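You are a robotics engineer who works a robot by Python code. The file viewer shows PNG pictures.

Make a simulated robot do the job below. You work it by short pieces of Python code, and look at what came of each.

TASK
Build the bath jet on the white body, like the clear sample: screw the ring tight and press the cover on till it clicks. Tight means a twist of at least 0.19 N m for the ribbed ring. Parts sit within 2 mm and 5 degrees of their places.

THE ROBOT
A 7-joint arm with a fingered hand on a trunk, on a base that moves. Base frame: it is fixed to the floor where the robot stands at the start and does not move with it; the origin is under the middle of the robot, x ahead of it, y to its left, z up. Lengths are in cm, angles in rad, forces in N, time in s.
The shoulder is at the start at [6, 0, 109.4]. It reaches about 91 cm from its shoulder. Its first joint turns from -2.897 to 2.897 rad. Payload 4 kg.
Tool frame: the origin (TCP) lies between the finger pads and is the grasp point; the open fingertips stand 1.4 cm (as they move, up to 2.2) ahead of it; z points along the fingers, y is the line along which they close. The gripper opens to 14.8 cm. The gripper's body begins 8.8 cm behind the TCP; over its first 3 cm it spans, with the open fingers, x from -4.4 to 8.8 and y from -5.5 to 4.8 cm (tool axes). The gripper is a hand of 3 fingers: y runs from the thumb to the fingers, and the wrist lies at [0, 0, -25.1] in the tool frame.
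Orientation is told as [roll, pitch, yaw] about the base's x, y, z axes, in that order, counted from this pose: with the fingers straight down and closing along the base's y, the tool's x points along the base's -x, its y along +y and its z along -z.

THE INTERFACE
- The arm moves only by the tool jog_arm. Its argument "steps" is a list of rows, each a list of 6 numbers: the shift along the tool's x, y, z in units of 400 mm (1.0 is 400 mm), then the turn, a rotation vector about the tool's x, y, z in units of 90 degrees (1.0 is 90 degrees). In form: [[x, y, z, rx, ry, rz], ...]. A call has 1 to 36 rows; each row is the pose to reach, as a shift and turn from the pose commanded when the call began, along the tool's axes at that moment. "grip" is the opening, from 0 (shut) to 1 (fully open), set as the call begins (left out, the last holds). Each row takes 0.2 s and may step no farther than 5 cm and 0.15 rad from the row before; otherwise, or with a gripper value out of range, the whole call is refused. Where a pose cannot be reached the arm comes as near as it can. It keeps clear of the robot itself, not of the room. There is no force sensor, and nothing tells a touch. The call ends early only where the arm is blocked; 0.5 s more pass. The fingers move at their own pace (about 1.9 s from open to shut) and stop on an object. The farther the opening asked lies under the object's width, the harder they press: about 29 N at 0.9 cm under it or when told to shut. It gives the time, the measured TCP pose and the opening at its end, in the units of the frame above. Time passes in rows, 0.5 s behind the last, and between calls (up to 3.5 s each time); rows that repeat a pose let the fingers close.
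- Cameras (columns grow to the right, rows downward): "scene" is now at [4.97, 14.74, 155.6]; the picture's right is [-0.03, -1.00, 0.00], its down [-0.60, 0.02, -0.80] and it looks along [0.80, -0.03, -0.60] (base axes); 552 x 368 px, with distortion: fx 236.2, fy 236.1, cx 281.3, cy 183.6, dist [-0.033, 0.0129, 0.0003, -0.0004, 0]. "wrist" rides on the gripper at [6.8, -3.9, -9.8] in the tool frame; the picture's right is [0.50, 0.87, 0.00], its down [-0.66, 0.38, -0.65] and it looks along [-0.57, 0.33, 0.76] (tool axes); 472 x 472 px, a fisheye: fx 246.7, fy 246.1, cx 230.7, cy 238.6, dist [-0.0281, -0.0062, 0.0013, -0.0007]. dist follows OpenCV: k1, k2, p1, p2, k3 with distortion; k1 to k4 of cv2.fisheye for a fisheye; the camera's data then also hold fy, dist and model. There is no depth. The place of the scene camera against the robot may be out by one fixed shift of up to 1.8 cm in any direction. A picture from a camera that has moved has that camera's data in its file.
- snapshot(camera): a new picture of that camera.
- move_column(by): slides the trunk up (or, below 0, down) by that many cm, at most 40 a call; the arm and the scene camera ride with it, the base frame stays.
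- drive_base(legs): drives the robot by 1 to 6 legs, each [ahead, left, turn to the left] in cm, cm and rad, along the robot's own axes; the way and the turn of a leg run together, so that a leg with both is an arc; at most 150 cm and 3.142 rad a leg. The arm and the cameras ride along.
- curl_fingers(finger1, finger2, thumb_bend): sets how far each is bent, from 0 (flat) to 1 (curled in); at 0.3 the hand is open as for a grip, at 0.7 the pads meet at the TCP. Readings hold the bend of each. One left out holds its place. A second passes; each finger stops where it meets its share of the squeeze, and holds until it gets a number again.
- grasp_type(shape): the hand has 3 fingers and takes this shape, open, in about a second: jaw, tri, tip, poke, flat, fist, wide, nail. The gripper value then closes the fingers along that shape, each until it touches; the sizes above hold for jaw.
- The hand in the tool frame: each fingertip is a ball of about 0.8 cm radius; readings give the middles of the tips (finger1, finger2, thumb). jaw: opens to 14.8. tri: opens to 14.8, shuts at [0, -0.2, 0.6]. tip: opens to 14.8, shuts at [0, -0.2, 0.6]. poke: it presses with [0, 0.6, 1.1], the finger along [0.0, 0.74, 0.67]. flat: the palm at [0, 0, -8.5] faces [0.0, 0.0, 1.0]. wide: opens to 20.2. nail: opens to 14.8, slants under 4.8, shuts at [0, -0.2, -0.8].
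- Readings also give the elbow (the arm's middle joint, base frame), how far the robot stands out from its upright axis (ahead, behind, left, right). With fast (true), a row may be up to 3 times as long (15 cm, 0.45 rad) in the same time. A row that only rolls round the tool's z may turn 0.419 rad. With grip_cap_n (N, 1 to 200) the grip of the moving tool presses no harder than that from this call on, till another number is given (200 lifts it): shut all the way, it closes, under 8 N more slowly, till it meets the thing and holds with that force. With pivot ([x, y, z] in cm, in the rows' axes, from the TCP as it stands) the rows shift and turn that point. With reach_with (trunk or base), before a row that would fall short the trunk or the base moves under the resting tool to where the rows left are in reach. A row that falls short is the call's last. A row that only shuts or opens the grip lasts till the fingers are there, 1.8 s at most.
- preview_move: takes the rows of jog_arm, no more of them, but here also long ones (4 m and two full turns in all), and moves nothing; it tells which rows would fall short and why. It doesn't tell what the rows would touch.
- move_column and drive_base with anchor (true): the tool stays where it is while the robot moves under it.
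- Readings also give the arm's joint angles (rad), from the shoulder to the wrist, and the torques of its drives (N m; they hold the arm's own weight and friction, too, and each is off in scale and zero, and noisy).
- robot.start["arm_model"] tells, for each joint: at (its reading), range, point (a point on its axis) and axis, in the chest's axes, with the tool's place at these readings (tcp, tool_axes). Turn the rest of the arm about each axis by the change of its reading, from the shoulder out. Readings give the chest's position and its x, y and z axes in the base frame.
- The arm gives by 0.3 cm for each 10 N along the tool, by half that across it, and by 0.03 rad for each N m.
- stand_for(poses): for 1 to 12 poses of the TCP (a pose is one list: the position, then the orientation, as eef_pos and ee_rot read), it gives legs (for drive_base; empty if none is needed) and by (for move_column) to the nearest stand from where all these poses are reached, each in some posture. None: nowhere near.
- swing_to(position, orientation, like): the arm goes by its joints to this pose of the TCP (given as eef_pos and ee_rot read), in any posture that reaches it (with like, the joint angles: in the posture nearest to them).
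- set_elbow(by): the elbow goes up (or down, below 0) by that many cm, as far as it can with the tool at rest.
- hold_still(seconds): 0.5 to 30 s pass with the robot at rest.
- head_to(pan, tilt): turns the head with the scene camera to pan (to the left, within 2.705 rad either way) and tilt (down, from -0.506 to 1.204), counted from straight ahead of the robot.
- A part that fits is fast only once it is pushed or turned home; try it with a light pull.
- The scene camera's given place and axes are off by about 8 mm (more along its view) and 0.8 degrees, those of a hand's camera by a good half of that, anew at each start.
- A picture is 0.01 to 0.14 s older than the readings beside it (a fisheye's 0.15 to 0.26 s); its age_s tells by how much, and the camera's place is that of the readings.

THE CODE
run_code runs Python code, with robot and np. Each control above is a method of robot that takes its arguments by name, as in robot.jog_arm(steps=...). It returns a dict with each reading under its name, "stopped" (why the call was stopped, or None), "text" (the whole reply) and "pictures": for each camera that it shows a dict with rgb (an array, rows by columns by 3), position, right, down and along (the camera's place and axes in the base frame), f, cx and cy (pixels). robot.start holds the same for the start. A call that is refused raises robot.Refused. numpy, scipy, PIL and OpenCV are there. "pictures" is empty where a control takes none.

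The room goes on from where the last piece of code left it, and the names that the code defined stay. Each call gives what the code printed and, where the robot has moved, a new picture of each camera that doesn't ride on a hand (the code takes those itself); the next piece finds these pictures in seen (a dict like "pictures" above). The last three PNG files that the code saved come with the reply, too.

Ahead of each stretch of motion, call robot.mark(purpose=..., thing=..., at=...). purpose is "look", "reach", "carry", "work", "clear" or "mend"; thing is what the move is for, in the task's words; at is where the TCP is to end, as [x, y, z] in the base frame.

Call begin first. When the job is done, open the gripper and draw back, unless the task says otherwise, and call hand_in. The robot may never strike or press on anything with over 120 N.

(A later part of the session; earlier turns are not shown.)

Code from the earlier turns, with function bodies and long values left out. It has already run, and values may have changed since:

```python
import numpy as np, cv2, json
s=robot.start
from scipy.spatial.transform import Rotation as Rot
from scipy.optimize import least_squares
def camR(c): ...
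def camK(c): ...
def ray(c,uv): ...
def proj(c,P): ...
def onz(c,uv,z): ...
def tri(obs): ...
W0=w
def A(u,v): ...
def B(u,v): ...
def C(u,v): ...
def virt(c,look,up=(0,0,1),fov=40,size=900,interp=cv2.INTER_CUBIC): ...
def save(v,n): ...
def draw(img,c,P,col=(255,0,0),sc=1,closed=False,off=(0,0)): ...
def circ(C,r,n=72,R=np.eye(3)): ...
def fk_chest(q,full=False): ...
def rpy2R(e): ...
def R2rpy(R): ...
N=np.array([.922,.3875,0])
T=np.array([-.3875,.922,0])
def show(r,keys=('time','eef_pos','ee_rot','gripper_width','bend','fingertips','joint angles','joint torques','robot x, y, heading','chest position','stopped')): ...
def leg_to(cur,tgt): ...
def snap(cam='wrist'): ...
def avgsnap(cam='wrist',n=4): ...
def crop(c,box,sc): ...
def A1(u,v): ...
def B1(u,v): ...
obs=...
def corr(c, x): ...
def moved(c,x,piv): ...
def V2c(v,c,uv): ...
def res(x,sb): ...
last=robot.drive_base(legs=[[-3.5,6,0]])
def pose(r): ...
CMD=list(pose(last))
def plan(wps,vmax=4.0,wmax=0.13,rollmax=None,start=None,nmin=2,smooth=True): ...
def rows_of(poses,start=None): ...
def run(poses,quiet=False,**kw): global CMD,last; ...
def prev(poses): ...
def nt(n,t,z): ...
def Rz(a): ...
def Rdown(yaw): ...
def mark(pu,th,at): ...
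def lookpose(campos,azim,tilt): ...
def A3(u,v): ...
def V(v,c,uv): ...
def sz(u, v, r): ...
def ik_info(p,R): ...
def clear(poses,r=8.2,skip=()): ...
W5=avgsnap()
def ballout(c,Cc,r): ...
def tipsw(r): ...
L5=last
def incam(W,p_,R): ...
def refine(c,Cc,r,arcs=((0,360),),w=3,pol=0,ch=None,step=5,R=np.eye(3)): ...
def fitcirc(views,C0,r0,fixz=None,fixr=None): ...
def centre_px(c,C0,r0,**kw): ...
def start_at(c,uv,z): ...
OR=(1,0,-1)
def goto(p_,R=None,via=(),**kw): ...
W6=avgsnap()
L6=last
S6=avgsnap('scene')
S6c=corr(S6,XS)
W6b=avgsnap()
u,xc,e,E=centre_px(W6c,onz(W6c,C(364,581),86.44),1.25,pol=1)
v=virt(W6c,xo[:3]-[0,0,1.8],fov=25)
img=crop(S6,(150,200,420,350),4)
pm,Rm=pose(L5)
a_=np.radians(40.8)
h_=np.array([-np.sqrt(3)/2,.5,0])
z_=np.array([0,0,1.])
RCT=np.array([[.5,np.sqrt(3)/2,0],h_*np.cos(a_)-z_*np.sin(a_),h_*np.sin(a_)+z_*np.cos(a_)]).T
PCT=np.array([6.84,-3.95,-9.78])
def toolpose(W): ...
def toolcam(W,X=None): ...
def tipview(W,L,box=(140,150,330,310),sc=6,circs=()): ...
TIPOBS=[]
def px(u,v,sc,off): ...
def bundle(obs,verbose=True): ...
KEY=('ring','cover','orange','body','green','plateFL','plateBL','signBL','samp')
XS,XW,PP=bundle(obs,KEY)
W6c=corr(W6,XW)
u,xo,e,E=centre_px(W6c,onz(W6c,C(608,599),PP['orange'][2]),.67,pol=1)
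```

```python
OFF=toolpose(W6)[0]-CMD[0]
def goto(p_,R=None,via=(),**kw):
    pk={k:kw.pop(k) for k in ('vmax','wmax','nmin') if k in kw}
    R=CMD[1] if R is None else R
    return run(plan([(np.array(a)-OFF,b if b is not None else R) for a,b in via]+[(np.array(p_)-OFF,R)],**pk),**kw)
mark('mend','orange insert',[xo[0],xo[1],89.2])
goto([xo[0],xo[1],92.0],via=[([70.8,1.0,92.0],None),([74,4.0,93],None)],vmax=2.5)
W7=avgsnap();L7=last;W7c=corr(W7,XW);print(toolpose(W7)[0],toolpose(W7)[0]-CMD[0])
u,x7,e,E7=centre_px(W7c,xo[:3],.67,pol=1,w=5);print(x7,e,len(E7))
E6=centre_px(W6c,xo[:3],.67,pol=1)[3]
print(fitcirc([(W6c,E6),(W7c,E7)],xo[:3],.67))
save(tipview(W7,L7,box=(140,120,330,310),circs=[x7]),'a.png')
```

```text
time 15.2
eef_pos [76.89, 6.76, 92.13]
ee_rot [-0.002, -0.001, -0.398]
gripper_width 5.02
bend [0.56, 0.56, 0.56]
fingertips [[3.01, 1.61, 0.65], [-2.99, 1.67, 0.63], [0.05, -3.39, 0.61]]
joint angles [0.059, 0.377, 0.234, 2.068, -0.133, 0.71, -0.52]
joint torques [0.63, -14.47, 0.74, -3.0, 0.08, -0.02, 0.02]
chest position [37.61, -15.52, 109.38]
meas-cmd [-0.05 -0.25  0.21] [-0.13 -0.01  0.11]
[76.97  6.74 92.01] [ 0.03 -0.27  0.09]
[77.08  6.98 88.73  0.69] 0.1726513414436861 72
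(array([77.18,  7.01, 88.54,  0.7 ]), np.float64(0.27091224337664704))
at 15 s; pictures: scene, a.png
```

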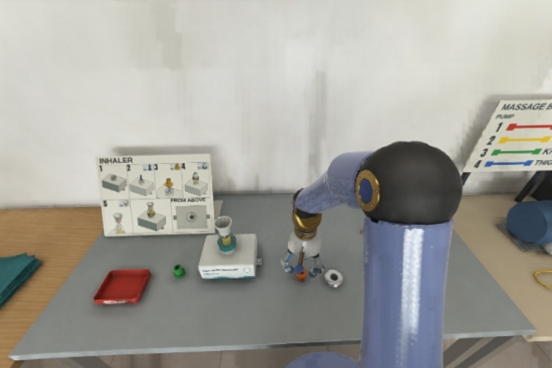

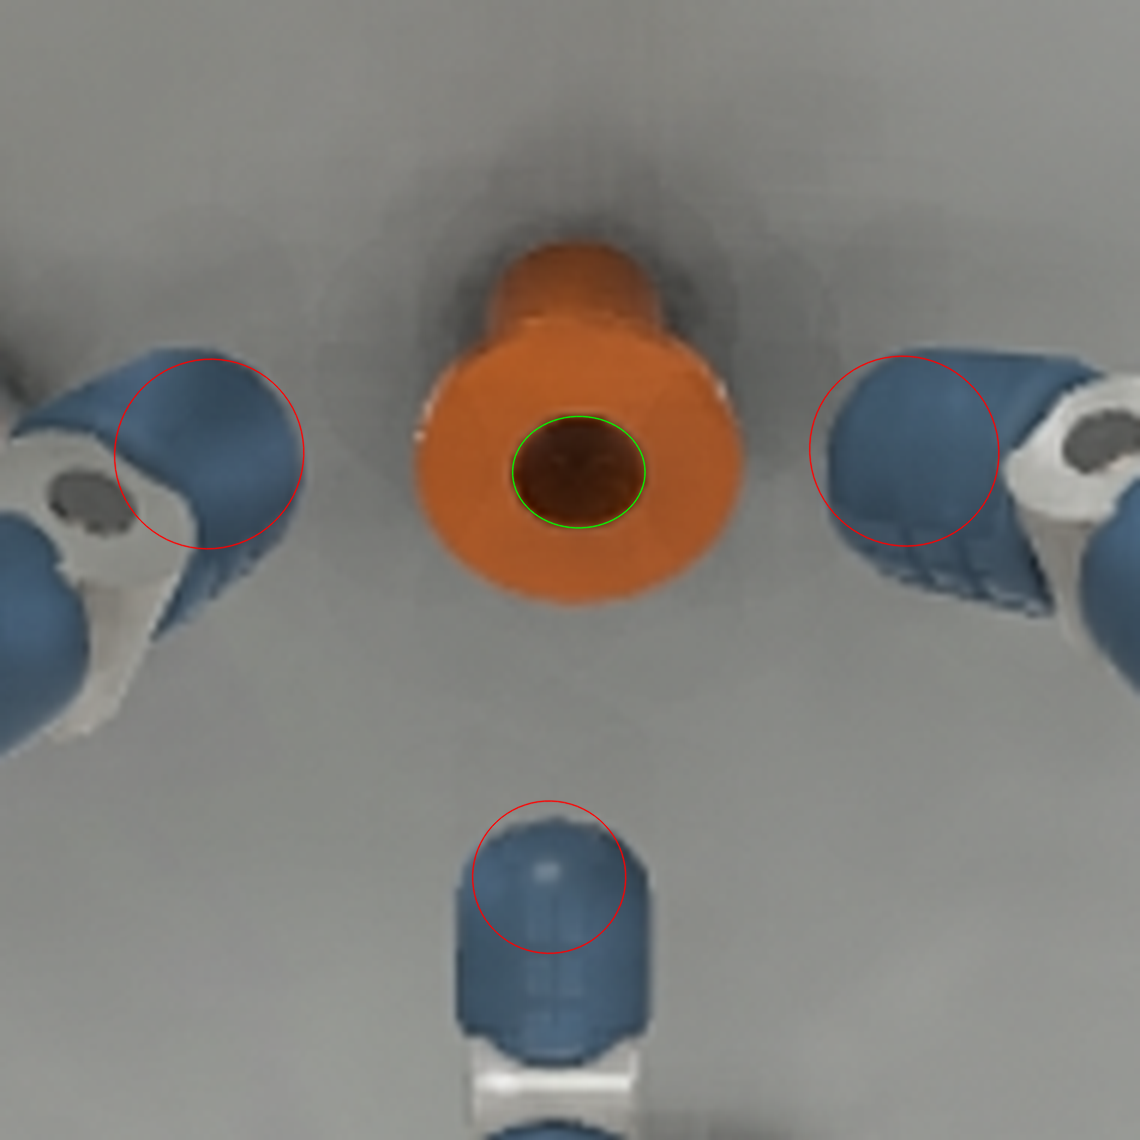

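```python
OFF=np.array([0.0,-0.2,0.08])
goto([77.12,6.99,89.05],vmax=1.5,quiet=True)
W8=avgsnap();L8=last;W8c=corr(W8,XW);print(toolpose(W8)[0],toolpose(W8)[0]-CMD[0])
u,x8,e,E8=centre_px(W8c,[77.12,6.99,88.65],.69,pol=1,w=5);print(x8,e,len(E8))
print(fitcirc([(W8c,E8),(W7c,E7)],xo[:3],.67),fitcirc([(W8c,E8),(W7c,E7),(W6c,E6)],xo[:3],.67))
def intool(W,P):
    p_,R=toolpose(W);return R.T@(np.array(P)[:3]-p_)
print('in tool',intool(W8,x8))
save(tipview(W8,L8,box=(140,120,330,310),circs=[x8,np.r_[x8[:3],1.7]]),'a.png')
```

```text
meas-cmd [-0.06 -0.15  0.1 ] [-0.02 -0.05  0.11]
[76.94  6.84 88.89] [-0.18 -0.35 -0.08]
[76.95  6.86 88.65  1.06] 2.505963550172255 44
(array([76.76,  6.93, 89.24,  0.68]), np.float64(4.1227026021841295)) (array([77.19,  7.01, 88.55,  0.71]), np.float64(3.230992955740969))
in tool [0.   0.02 0.24]
at 16 s; pictures: scene, a.png
```

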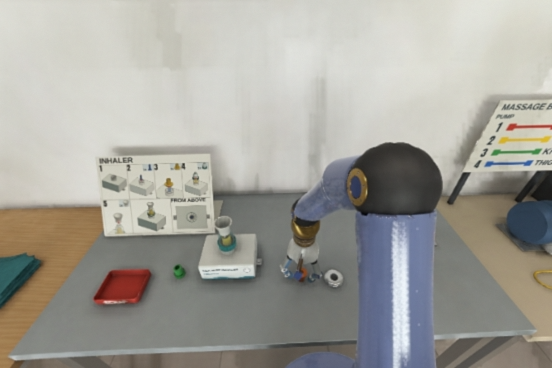

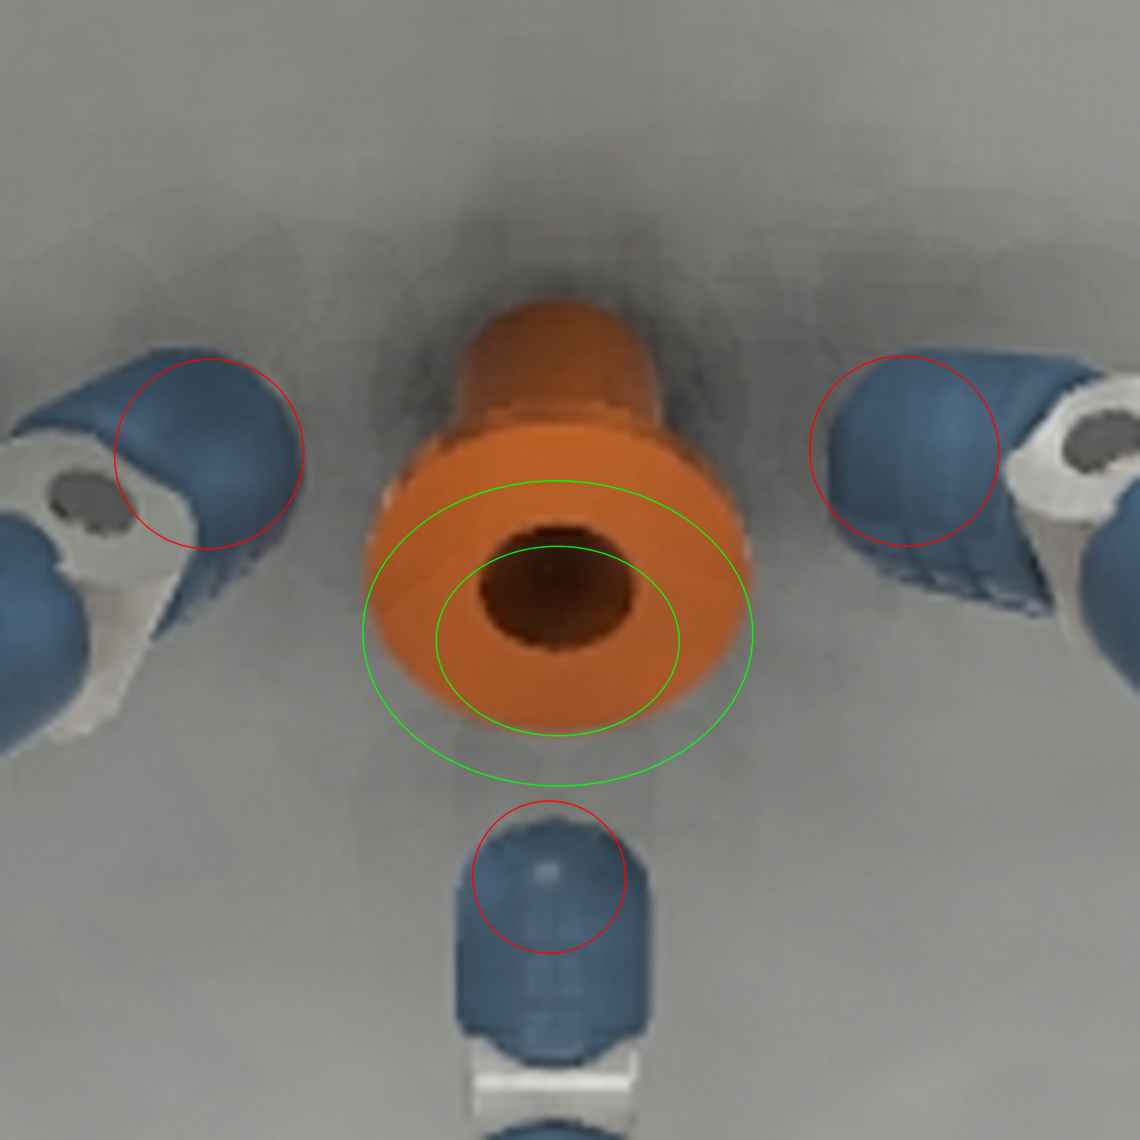

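```python
def tc(W):
    d=toolcam(W);d['rgb']=W['rgb'];return d
def meas_tool(W,uv,zs,r0,**kw):
    c=tc(W);out=[]
    for z in zs:
        u,x,e,E=centre_px(c,onz(c,uv,z),r0,**kw);out.append(np.r_[x,e,len(E)])
    return np.array(out)
def ringfit(W,uv,z,r0,**kw):
    c=tc(W);u,x,e,E=centre_px(c,onz(c,uv,z),r0,**kw);return c,E,x
np.set_printoptions(precision=3)
print(meas_tool(W8,px(557,588,6,(140,120)),[.2,.5,.8],.69,pol=1))
print(meas_tool(W7,px(579,471,6,(140,120)),[3.2,3.5,3.8],.69,pol=1))
print(meas_tool(W8,px(557,588,6,(140,120)),[.2,.5,.8],1.7,pol=-1,ch=OR,arcs=((60,240),)))
print(meas_tool(W7,px(579,471,6,(140,120)),[3.2,3.5,3.8],1.7,pol=-1,ch=OR,arcs=((60,240),)))
print(L7['eef_pos'],L8['eef_pos'],CMD[0])
for L,W in ((L5,W5),(L6,W6),(L7,W7),(L8,W8)):
    pc,Rc=fk_chest(L['joint angles']);Ac=Rz(0.394);pf=np.array([37.6,-15.52,109.38])+Ac@pc
    print('fk',pf,'eef',np.array(L['eef_pos'])-pf,'cam',toolpose(W)[0]-pf,L['chest axes'][0])
```

```text
[[ 0.545 -0.303  0.2    0.654  0.178 72.   ]
 [ 0.353 -0.192  0.5    0.674  0.175 72.   ]
 [ 0.16  -0.081  0.8    0.693  0.176 72.   ]]
[[ 0.037  0.235  3.2    0.685  0.174 72.   ]
 [-0.123  0.333  3.5    0.7    0.174 72.   ]
 [-0.282  0.431  3.8    0.716  0.172 72.   ]]
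[[ 0.542 -0.303  0.2    1.609  0.128 36.   ]
 [ 0.35  -0.19   0.5    1.657  0.139 36.   ]
 [ 0.16  -0.081  0.8    1.707  0.123 36.   ]]
[[ 0.023  0.233  3.2    1.675  0.115 36.   ]
 [-0.132  0.334  3.5    1.716  0.136 36.   ]
 [-0.291  0.429  3.8    1.757  0.123 36.   ]]
[76.89, 6.76, 92.13] [77.06, 7.04, 89.07] [77.12  7.19 88.97]
fk [70.59  -0.191 94.594] eef [ 0.01   0.091 -0.124] cam [-0.037 -0.062 -0.194] [0.9234, 0.3838, 0.0]
fk [70.019  0.356 89.561] eef [ 0.081  0.024 -0.061] cam [-0.001 -0.055 -0.039] [0.9234, 0.3839, 0.0]
fk [76.923  6.821 92.159] eef [-0.033 -0.061 -0.029] cam [ 0.046 -0.079 -0.147] [0.9234, 0.3839, -0.0001]
fk [77.049  7.015 89.071] eef [ 0.011  0.025 -0.001] cam [-0.105 -0.171 -0.185] [0.9234, 0.3839, -0.0002]
at 16 s; pictures: none, as the robot has not moved
```

```python
W8b=avgsnap();print(W8b['position'],W8['position'],W8['age_s'],W8b['age_s'])
print(meas_tool(W8b,px(557,588,6,(140,120)),[.2,.5,.8],.69,pol=1,w=5))
a=snap();b=snap();print(np.abs(a['rgb'].astype(float)-b['rgb']).mean(),np.abs(W8['rgb'].astype(float)-W8b['rgb']).mean())
save(np.hstack([crop(W8,(160,140,310,310),4),crop(W8b,(160,140,310,310),4)]),'a.png')
save(np.hstack([crop(W7,(0,0,472,472),2),crop(W8b,(0,0,472,472),2)]),'b.png')
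```

```text
[69.1   5.86 98.66] [69.1   5.86 98.66] 0.223 0.223
[[ 0.545 -0.303  0.2    0.654  0.181 72.   ]
 [ 0.353 -0.192  0.5    0.673  0.182 72.   ]
 [ 0.161 -0.081  0.8    0.693  0.18  72.   ]]
5.690514878387437 1.419207244086948
at 16 s; pictures: a.png, b.png
```

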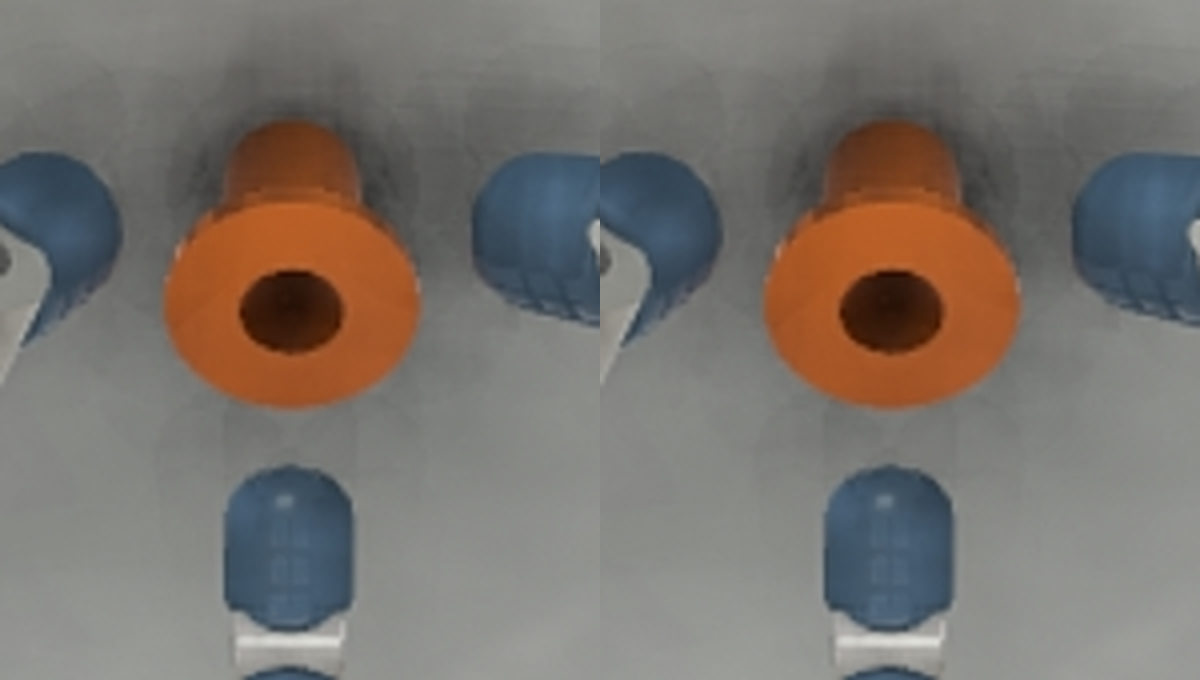

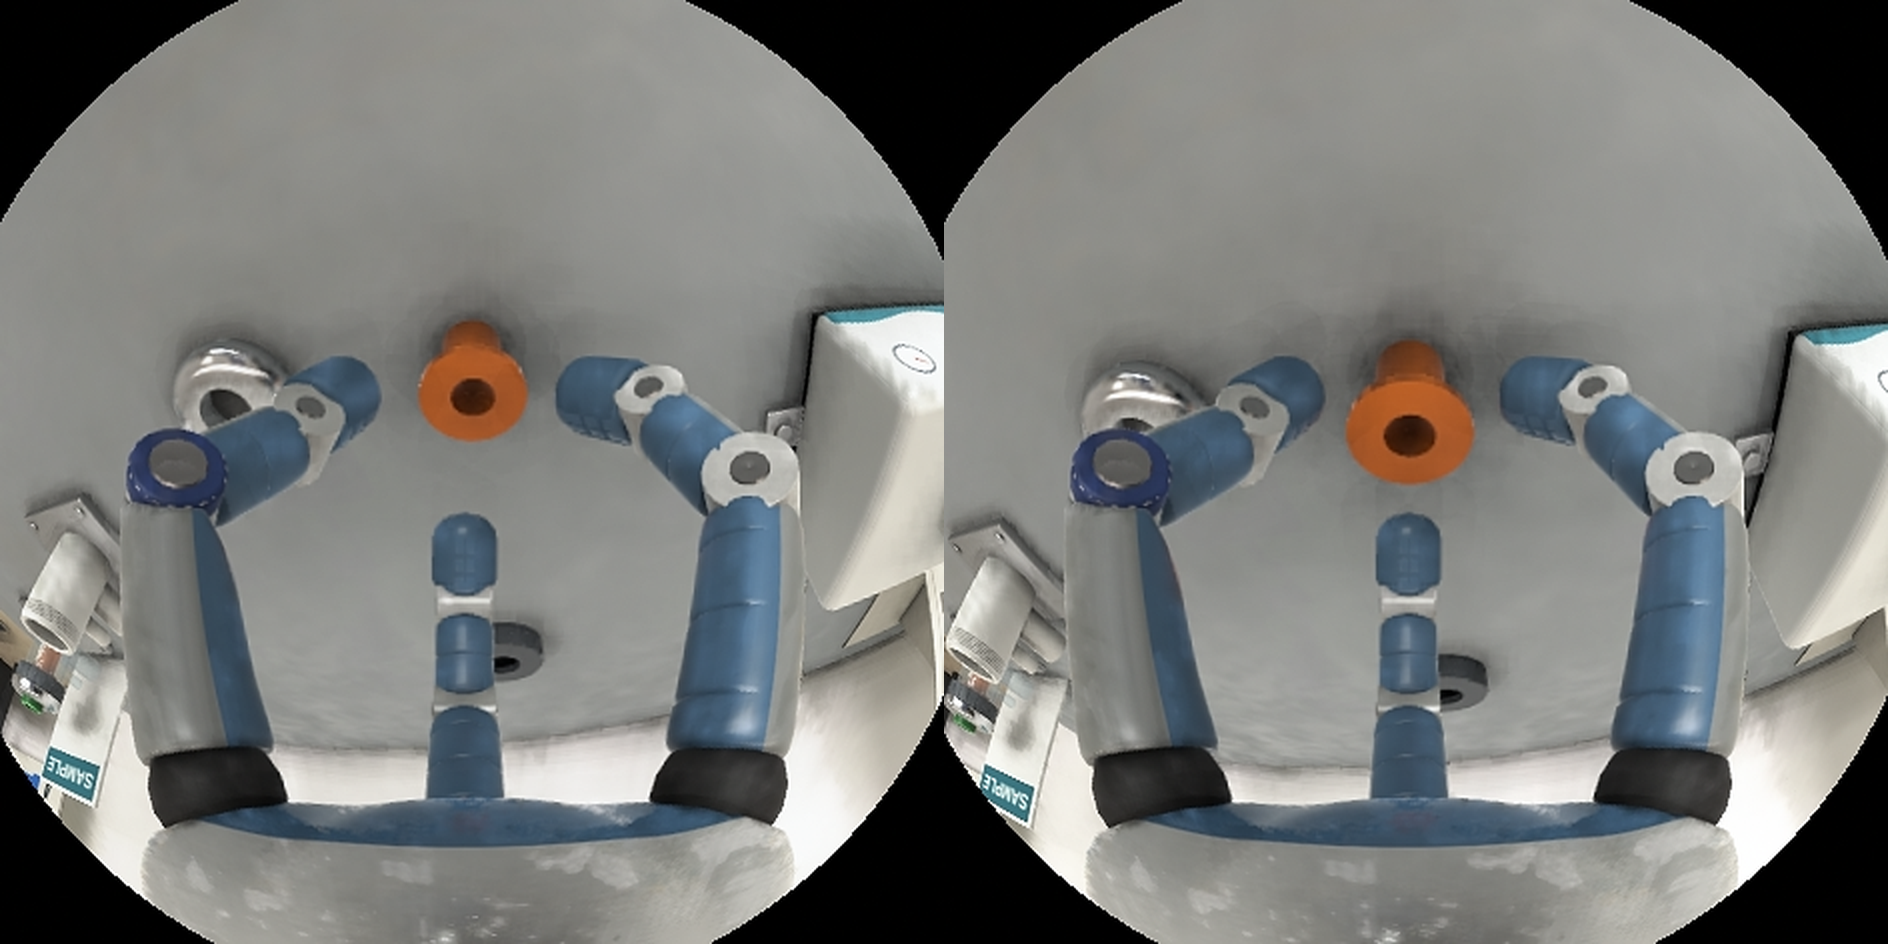

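```python
last=robot.hold_still(seconds=0.5);show(last)
W8c_=avgsnap();print(W8c_['position'],W8c_['age_s'])
print(meas_tool(W8c_,px(557,610,6,(140,120)),[.2,.5,.8],.69,pol=1,w=5))
save(np.hstack([crop(W8,(160,140,310,310),4),crop(W8c_,(160,140,310,310),4)]),'a.png')
```

```text
time 16.6
eef_pos [77.05, 7.03, 89.07]
ee_rot [0.002, -0.002, -0.398]
gripper_width 5.02
bend [0.56, 0.56, 0.56]
fingertips [[3.01, 1.61, 0.65], [-2.99, 1.67, 0.63], [0.05, -3.39, 0.61]]
joint angles [0.04, 0.449, 0.216, 2.08, -0.159, 0.627, -0.494]
joint torques [0.05, -14.59, 0.43, -2.94, 0.02, 0.05, 0.04]
robot x, y, heading [37.57, -15.94, 0.398]
chest position [37.61, -15.52, 109.38]
stopped None
[69.08  5.85 98.66] 0.234
[[ 0.132 -0.156  0.2    0.692  0.242 72.   ]
 [-0.073 -0.041  0.5    0.713  0.24  72.   ]
 [-0.277  0.075  0.8    0.733  0.236 72.   ]]
at 17 s; pictures: scene, a.png
```

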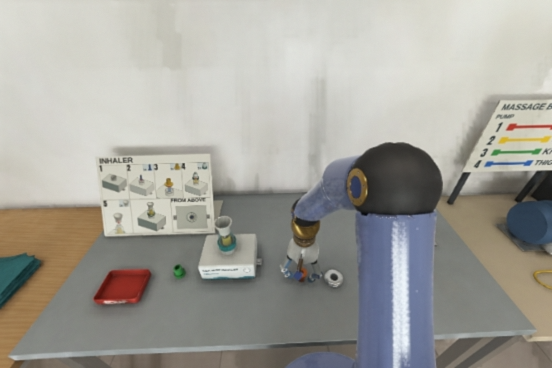

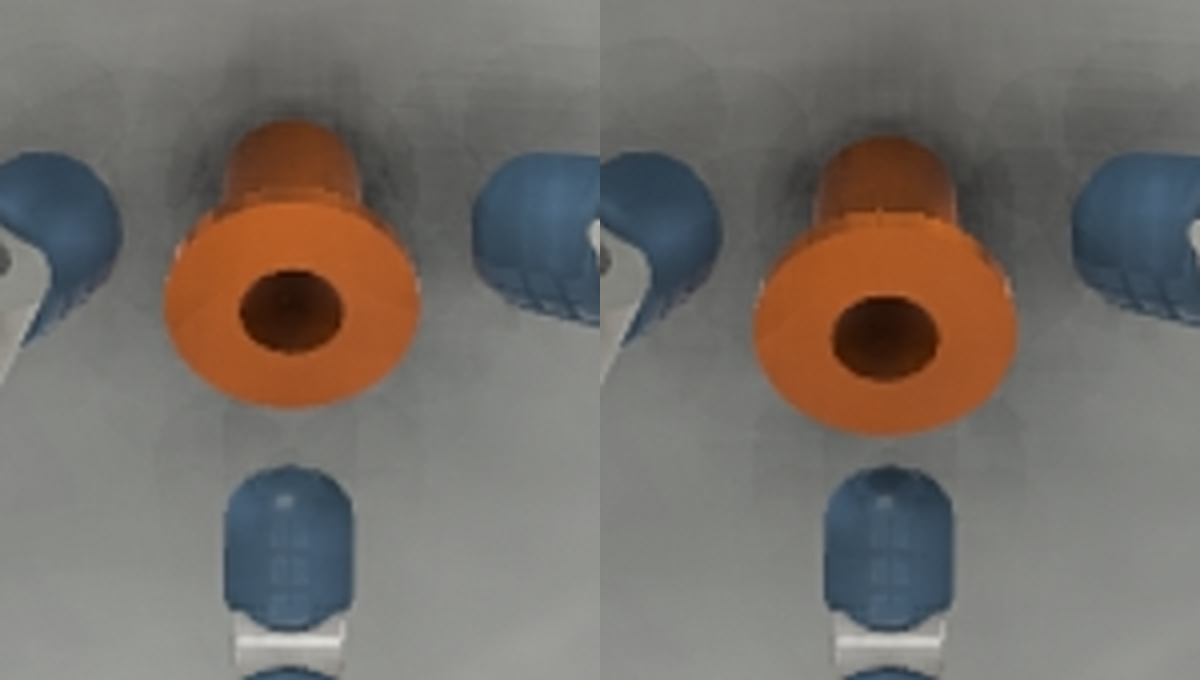

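```python
print(meas_tool(W8c_,px(547,625,6,(140,120)),[.2,.5,.8],1.7,pol=-1,ch=OR,arcs=((60,240),)))
def grip(g,n=1,**kw):
    return run([(CMD[0].copy(),CMD[1].copy())]*n,grip=g,**kw)
def look(n=4):
    global last
    last=robot.hold_still(seconds=0.5);W=avgsnap(n=n);W['L']=last;W['cmd']=(CMD[0].copy(),CMD[1].copy());return W
mark('reach','orange insert',last['eef_pos'])
grip(0,grip_cap_n=7)
W9=avgsnap()
print(meas_tool(W9,px(547,625,6,(140,120)),[.2,.5,.8],.7,pol=1,w=5))
save(tipview(W9,last,box=(140,120,330,310)),'a.png')
```

```text
[[ 0.127 -0.16   0.2    1.699  0.12  36.   ]
 [-0.081 -0.044  0.5    1.748  0.113 36.   ]
 [-0.282  0.071  0.8    1.801  0.149 36.   ]]
time 17.9
eef_pos [77.05, 7.04, 89.07]
ee_rot [0.002, -0.002, -0.398]
gripper_width 2.84
bend [0.61, 0.63, 0.63]
fingertips [[2.17, 1.22, 0.6], [-1.84, 1.1, 0.53], [0.05, -2.18, 0.57]]
joint angles [0.04, 0.449, 0.216, 2.08, -0.159, 0.627, -0.494]
joint torques [0.0, -14.23, 0.45, -2.73, 0.01, 0.01, 0.04]
chest position [37.61, -15.52, 109.38]
meas-cmd [-0.07 -0.15  0.1 ] [ 0.061 -0.15   0.115]
[[-0.021  0.201  0.2    0.688  0.192 72.   ]
 [-0.23   0.327  0.5    0.708  0.192 72.   ]
 [-0.44   0.453  0.8    0.729  0.186 72.   ]]
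at 18 s; pictures: scene, a.png
```

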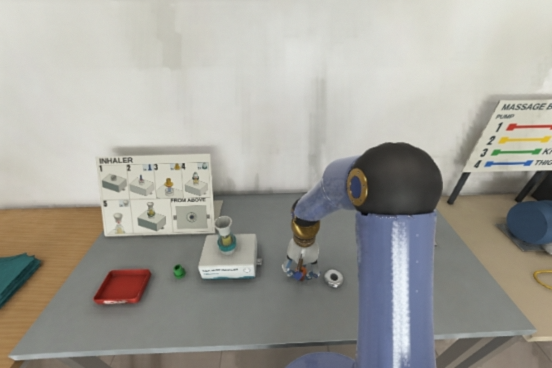

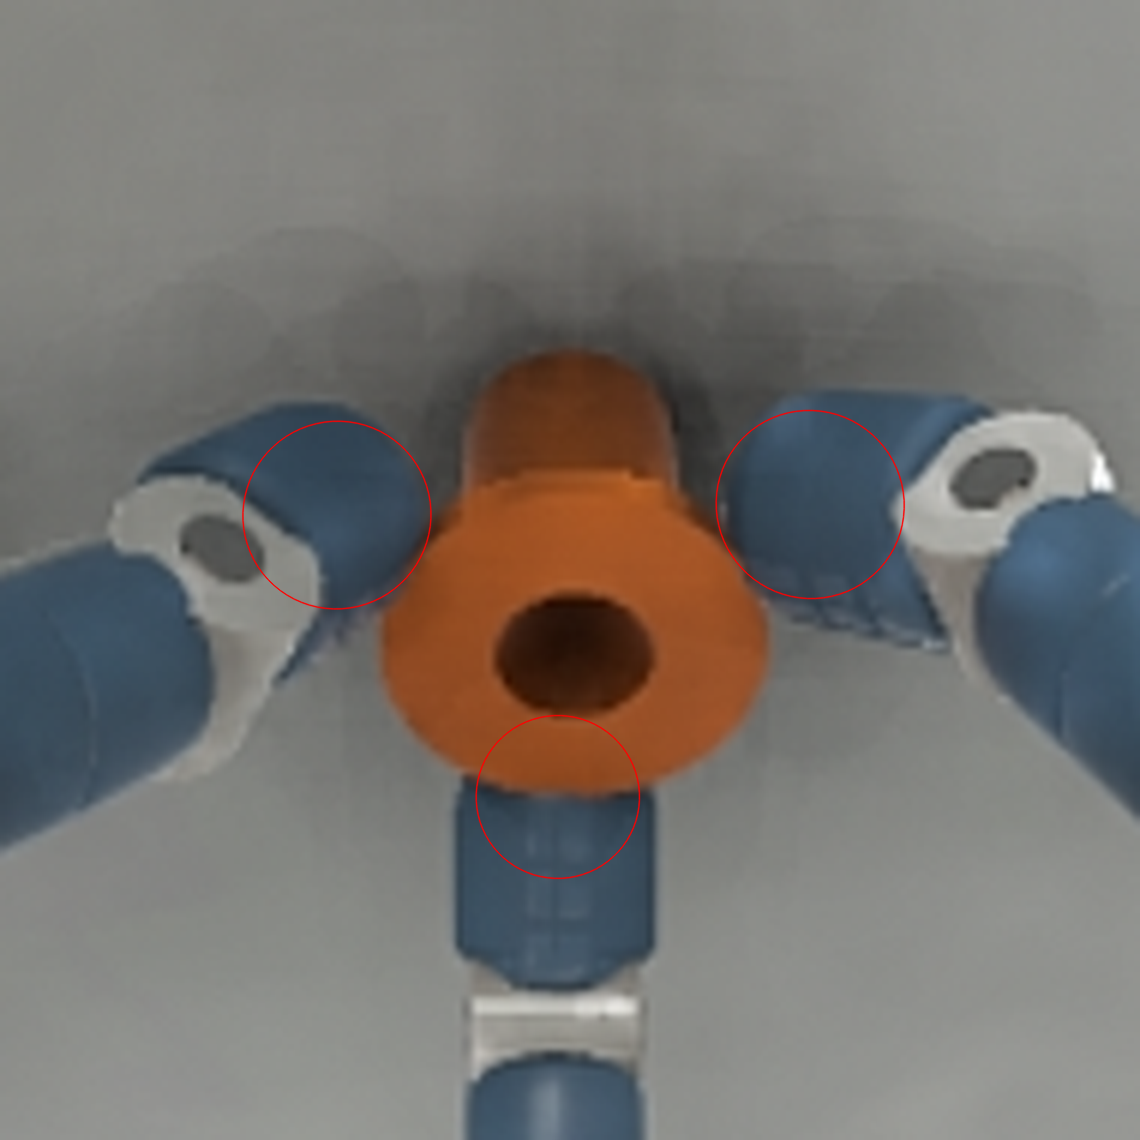

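```python
def fitpart(c,circles,x0,iters=3,prior=None):
    """circles: (depth along the axis, radius, refine-kw); x = centre(3) + tilt(2). c: camera in the frame of x"""
    x=np.array(x0,float)
    for it in range(iters):
        R=Rot.from_rotvec([x[3],x[4],0]).as_matrix()
        Es=[refine(c,x[:3]+R@[0,0,d],r,R=R,**kw) for d,r,kw in circles]
        def res(y):
            R=Rot.from_rotvec([y[3],y[4],0]).as_matrix();o=[]
            for (d,r,kw),E in zip(circles,Es):
                if len(E)<2: continue
                Cc=y[:3]+R@[0,0,d];n=R[:,2];D=ray(c,E);tt=((Cc-c['position'])@n)/(D@n)
                Q=c['position']+D*tt[:,None];o.append((np.linalg.norm(Q-Cc,axis=1)-r)/tt*c['f'])
            if prior is not None: o.append((y-np.array(x0))/np.array(prior)*.3)
            return np.concatenate(o)
        o=least_squares(res,x,loss='soft_l1',f_scale=.4);x=o.x
    return x,np.sqrt(np.mean(o.fun**2)),Es
def drawpart(W,c,x,circles,Es=(),box=(150,130,320,300),sc=6):
    img=crop(W,box,sc);R=Rot.from_rotvec([x[3],x[4],0]).as_matrix()
    for d,r,kw in circles: draw(img,c,circ(x[:3]+R@[0,0,d],r,R=R),(0,255,0),sc=sc,off=box[:2])
    for E in Es:
        for u in E: cv2.circle(img,tuple(int(round(a)) for a in (u-box[:2]+.5)*sc-.5),2,(0,0,255),-1)
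    return img
OC=[(0,.7,dict(pol=1)),(0,1.7,dict(pol=-1,ch=OR,arcs=((60,240),))),(3.7,1.09,dict(pol=-1,ch=OR,arcs=((-100,40),),w=4))]
for W in (W8c_,W9):
    x,e,Es=fitpart(tc(W),OC,[0,0,.3,0,0]);print(x[:3],np.degrees(x[3:]),e)
save(drawpart(W9,tc(W9),x,OC,Es),'a.png')
```

```text
[ 0.114 -0.144  0.224] [ 0.486 -0.102] 0.2201716782598637
[-0.06   0.225  0.253] [0.806 0.096] 0.2163501143076855
at 18 s; pictures: a.png
```

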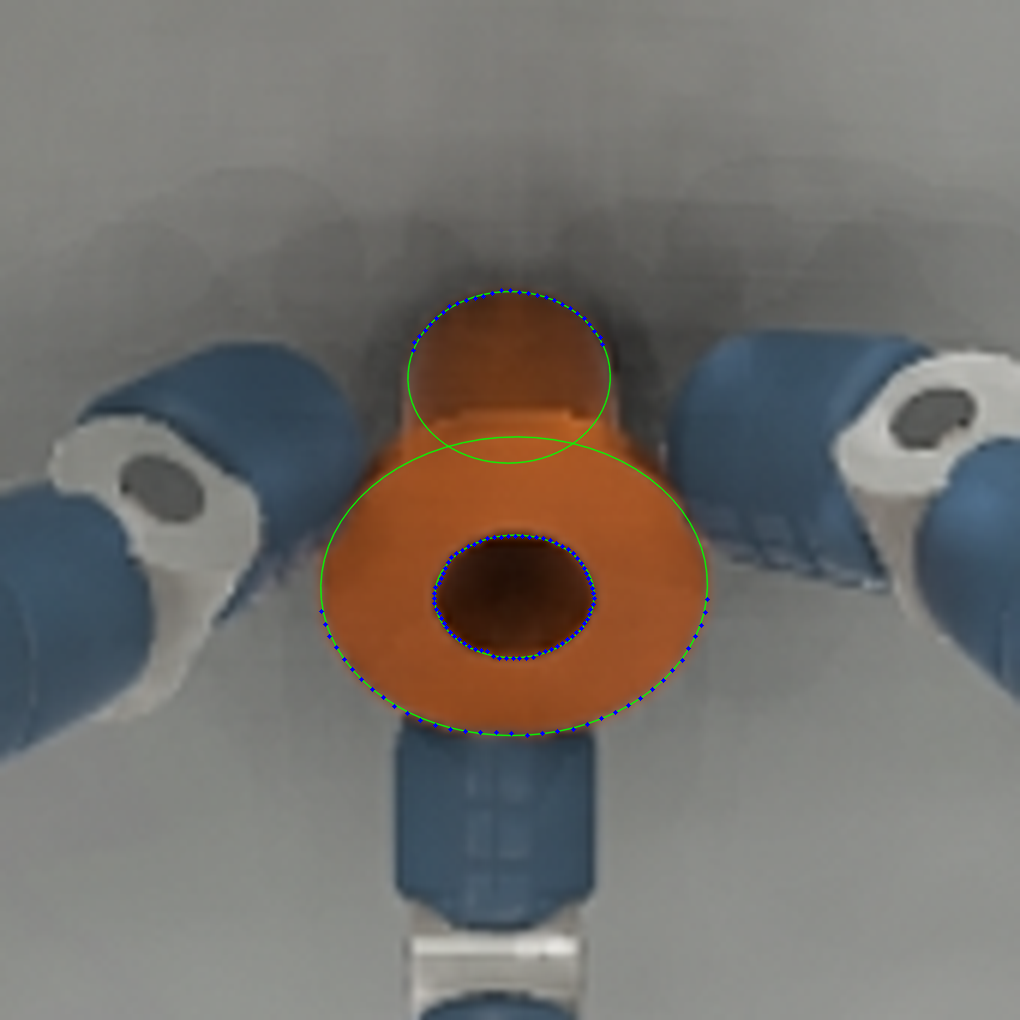

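```python
OFF=np.array([-0.08,-0.18,0.06])
B0=PP['body'].copy()
mark('carry','orange insert',[B0[0],B0[1],93.9])
goto([B0[0],B0[1],101.5],via=[([77.05,7.04,92],None),([81,1,98.5],None),([90,-13,101.8],None)],vmax=3.5)
W10=look();L10=last
x10,e,Es=fitpart(tc(W10),OC,[0,.2,.25,0,0]);print(x10[:3],np.degrees(x10[3:]),e)
save(drawpart(W10,tc(W10),x10,OC,Es,box=(150,90,320,280)),'a.png');save(crop(W10,(0,0,472,472),2),'b.png')
```

```text
time 20.9
eef_pos [93.36, -17.94, 101.65]
ee_rot [0.001, 0.001, -0.396]
gripper_width 2.83
bend [0.63, 0.64, 0.63]
fingertips [[1.92, 0.97, 0.47], [-1.76, 0.95, 0.48], [-0.04, -1.95, 0.58]]
joint angles [0.553, 0.51, 0.091, 1.494, -0.047, 1.14, -1.234]
joint torques [-0.42, -18.52, -0.12, -3.99, -0.13, 0.01, 0.07]
chest position [37.62, -15.53, 109.38]
meas-cmd [-0.078 -0.298  0.21 ] [0.075 0.031 0.229]
[-0.209  0.26  -0.321] [-5.165 -5.966] 1.0648606588153682
at 21 s; pictures: scene, a.png, b.png
```

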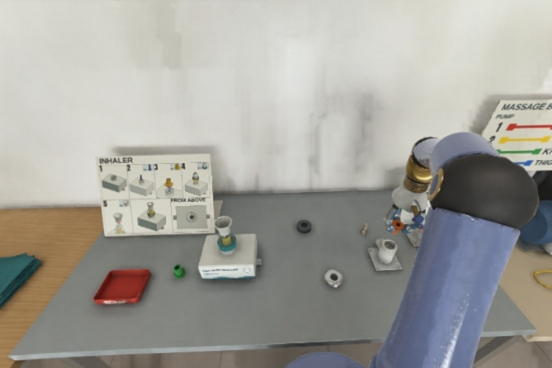

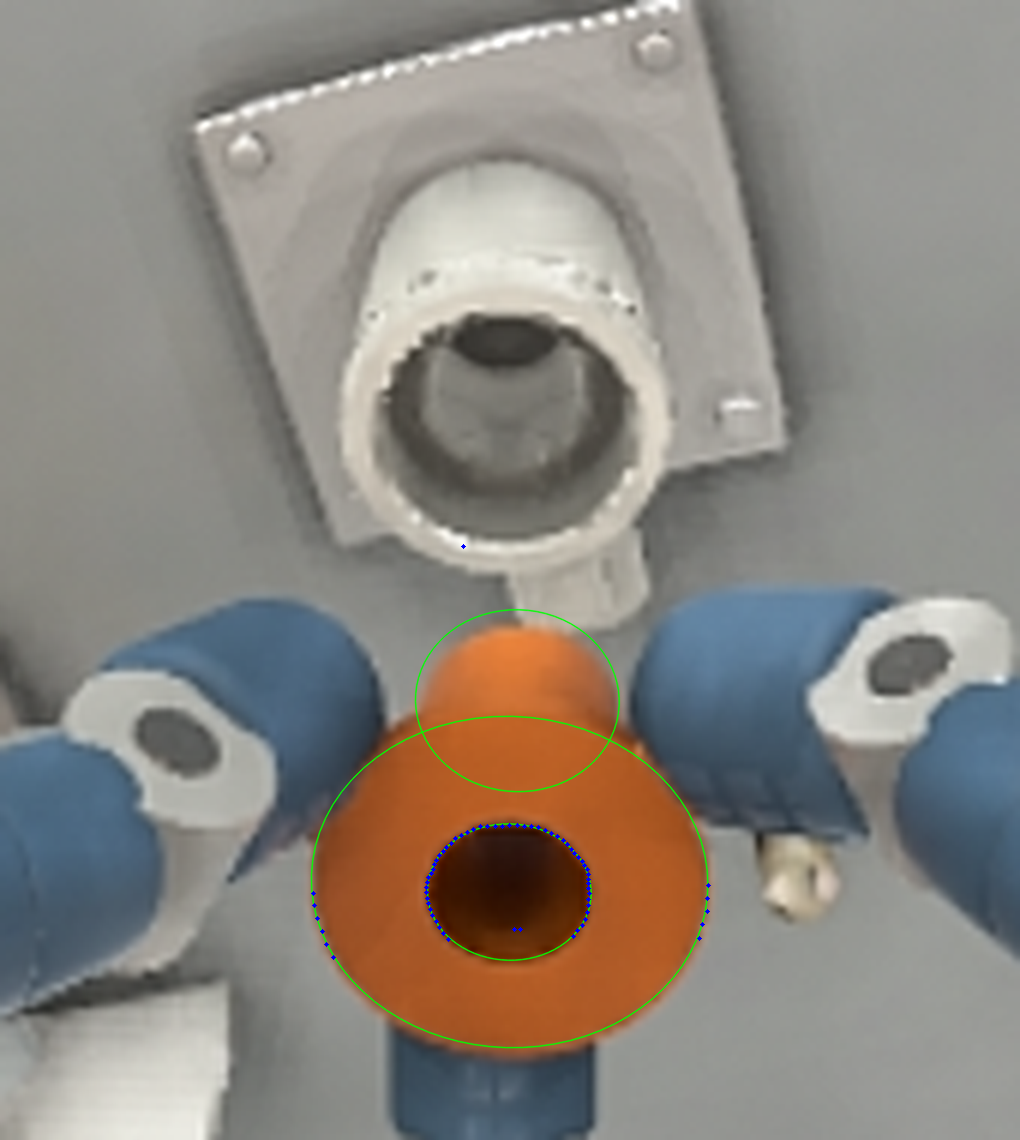

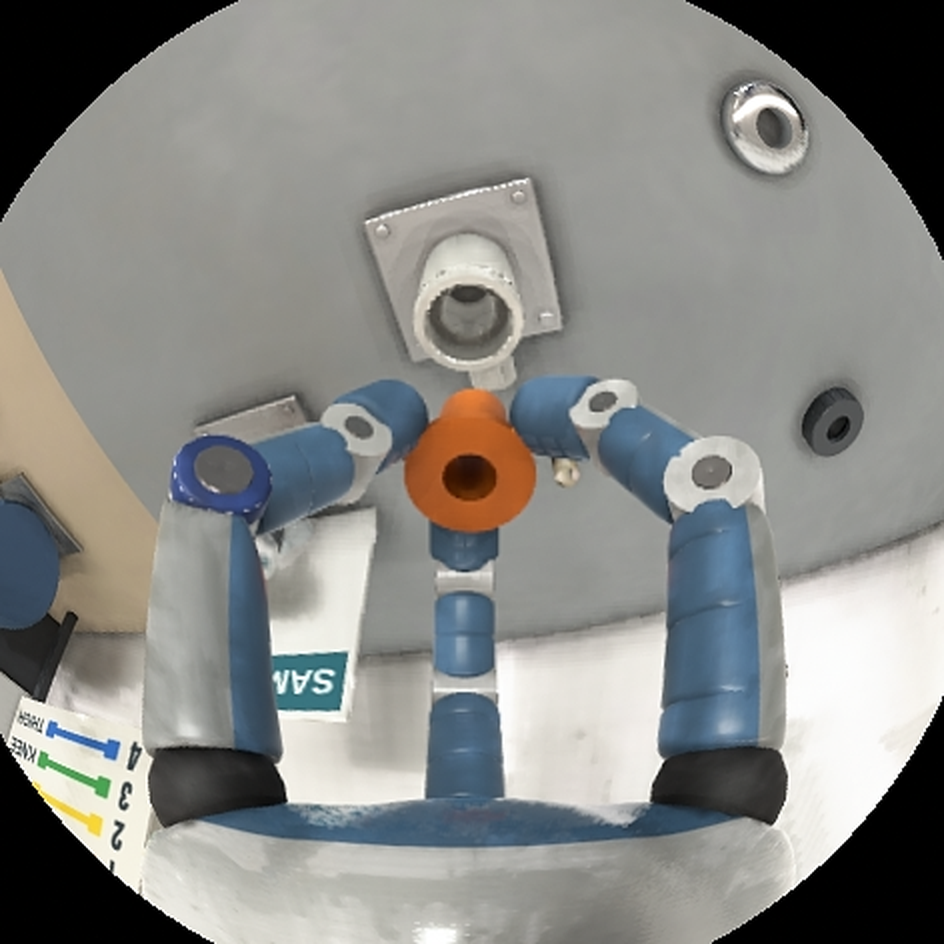

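```python
c=tc(W10);bx=(150,90)
def P6(u,v): return px(u,v,6,bx)
x0=np.r_[onz(c,P6(508,895),-.35),0,0]
best=[]
for tilt in (0,4,8,12):
    ax=np.array([.5,.866,0])*np.radians(tilt)*-1
    OC2=[(0,.7,dict(pol=1,arcs=((-150,90),))),(0,1.7,dict(pol=-1,ch=OR,arcs=((60,240),))),(3.7,1.09,dict(pol=-1,ch=OR,arcs=((-95,35),),w=4))]
    x,e,Es=fitpart(c,OC2,np.r_[x0[:3],ax[:2]],iters=4);print(x[:3],np.degrees(x[3:]),e,[len(E) for E in Es]);best.append((e+(len(Es[2])<15),x,Es))
e,x10,Es=min(best,key=lambda b:b[0])
img=drawpart(W10,c,x10,OC2,Es,box=(150,90,320,280))
W10c=corr(W10,XW)
u,xb,e,Eb=centre_px(W10c,onz(W10c,P6(507,428),92.9),1.8,pol=1,w=2);print('bore',xb,e,intool(W10,xb))
u,xb2,e,Eb2=centre_px(W10c,xb[:3],2.3,pol=-1,w=2,arcs=((-110,-15),(50,100)));print('outer',xb2,e)
draw(img,W10c,circ(xb[:3],xb[3]),(255,0,0),sc=6,off=bx);draw(img,W10c,circ(xb2[:3],xb2[3]),(255,0,0),sc=6,off=bx)
draw(img,W10c,circ(xb2[:3]-[0,0,1.6],1.15),(255,255,0),sc=6,off=bx);draw(img,W10c,circ(xb2[:3]-[0,0,7.05],2.3),(255,255,0),sc=6,off=bx)
save(img,'a.png');save(crop(W10,(195,110,275,195),12),'b.png')
```

```text
[-0.228  0.271 -0.32 ] [-7.262 -8.346] 0.16564581295051137 [48, 36, 26]
[-0.226  0.268 -0.324] [-7.264 -8.336] 0.16651804499397027 [48, 36, 26]
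[-0.227  0.27  -0.322] [-7.279 -8.335] 0.1614156542619115 [48, 36, 26]
[-0.227  0.27  -0.321] [-7.242 -8.335] 0.1681162967803907 [48, 36, 26]
bore [ 93.422 -17.917  92.9     1.746] 0.6174407714127613 [0.074 0.062 8.772]
outer [ 93.397 -17.933  92.9     2.24 ] 0.4097471579125631
at 21 s; pictures: a.png, b.png
```

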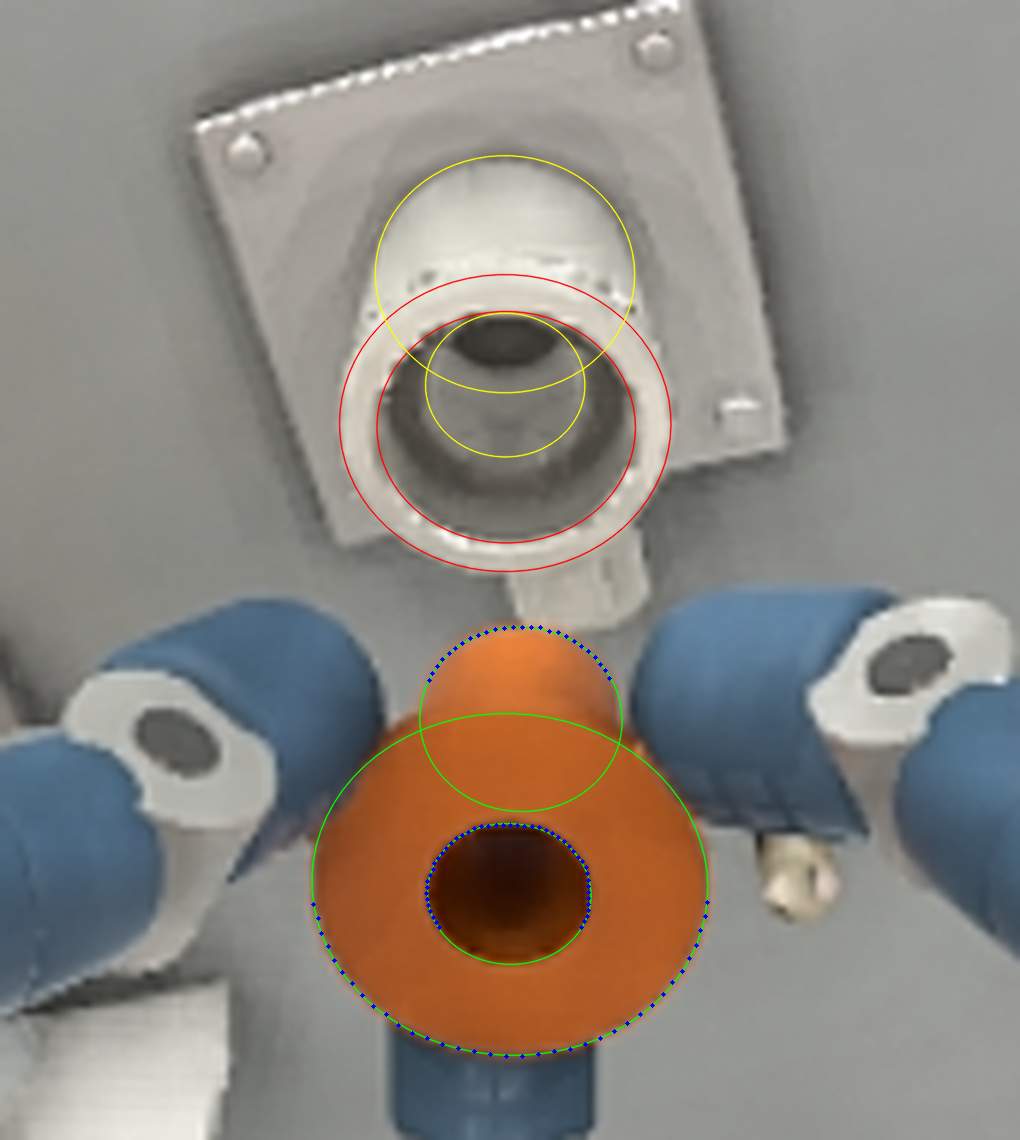

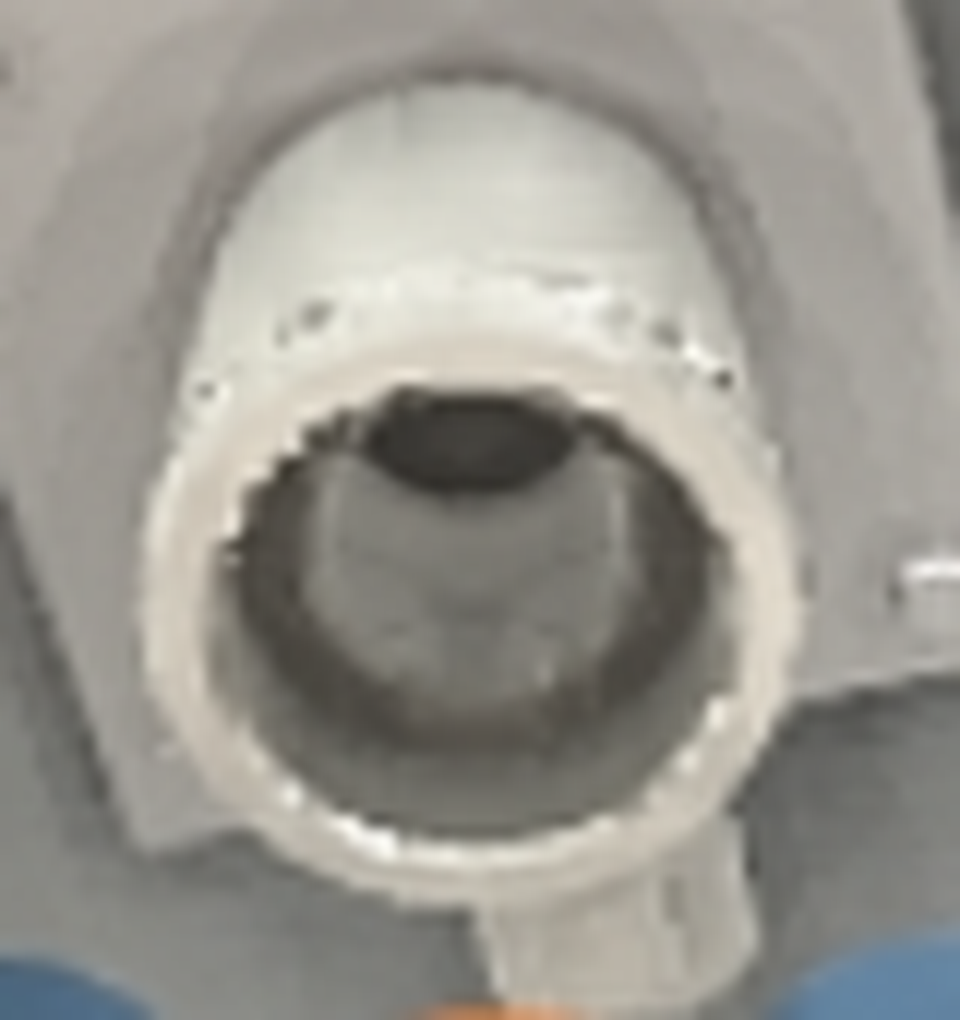

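```python
def best(W):
    L=W['L'];pc,Rc=fk_chest(L['joint angles']);Ac=Rz(0.394);pf=np.array([37.6,-15.52,109.38])+Ac@pc+[0,0,-.05]
    p_=(pf+np.array(L['eef_pos'])+toolpose(W)[0]+[0,0,.08])/3
    R=Rot.from_matrix([rpy2R(L['ee_rot']),toolpose(W)[1],Ac@Rc]).mean().as_matrix()
    return p_,R
def wc(W,X=None):
    p_,R=best(W);d=dict(W);d['position']=p_+R@PCT;d['right'],d['down'],d['along']=(R@RCT).T
    return corr(d,XW if X is None else X)
print(best(W10)[0]-CMD[0])
OFF=np.array([-0.06,-0.25,0.12])
goto([93.4,-17.92,97.3],vmax=1.5,grip=0,grip_cap_n=18)
W11=look();show(last,('gripper_width','bend','fingertips'));print(best(W11)[0],best(W11)[0]-CMD[0])
x11,e,Es=fitpart(tc(W11),OC2,x10,iters=5);print(x11[:3],np.degrees(x11[3:]),e,[len(E) for E in Es])
save(drawpart(W11,tc(W11),x11,OC2,Es,box=(150,110,320,290)),'a.png')
```

```text
[-0.039 -0.305  0.259]
time 22.9
eef_pos [93.38, -17.99, 97.27]
ee_rot [0.001, 0.001, -0.396]
gripper_width 2.57
bend [0.66, 0.67, 0.64]
fingertips [[1.57, 0.81, 0.27], [-1.38, 0.67, 0.4], [-0.01, -1.52, 0.45]]
joint angles [0.574, 0.559, 0.122, 1.564, -0.075, 1.023, -1.211]
joint torques [-0.03, -17.71, 0.41, -3.8, 0.0, -0.01, 0.03]
chest position [37.64, -15.6, 109.48]
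meas-cmd [-0.08 -0.32  0.09] [0.075 0.031 0.229]
gripper_width 2.57
bend [0.66, 0.67, 0.64]
fingertips [[1.57, 0.81, 0.27], [-1.38, 0.67, 0.4], [-0.01, -1.52, 0.45]]
[ 93.279 -17.915  97.166] [-0.181 -0.245 -0.014]
[-0.053  0.348 -1.134] [4.554 0.033] 0.17559139336921392 [48, 36, 26]
at 23 s; pictures: scene, a.png
```

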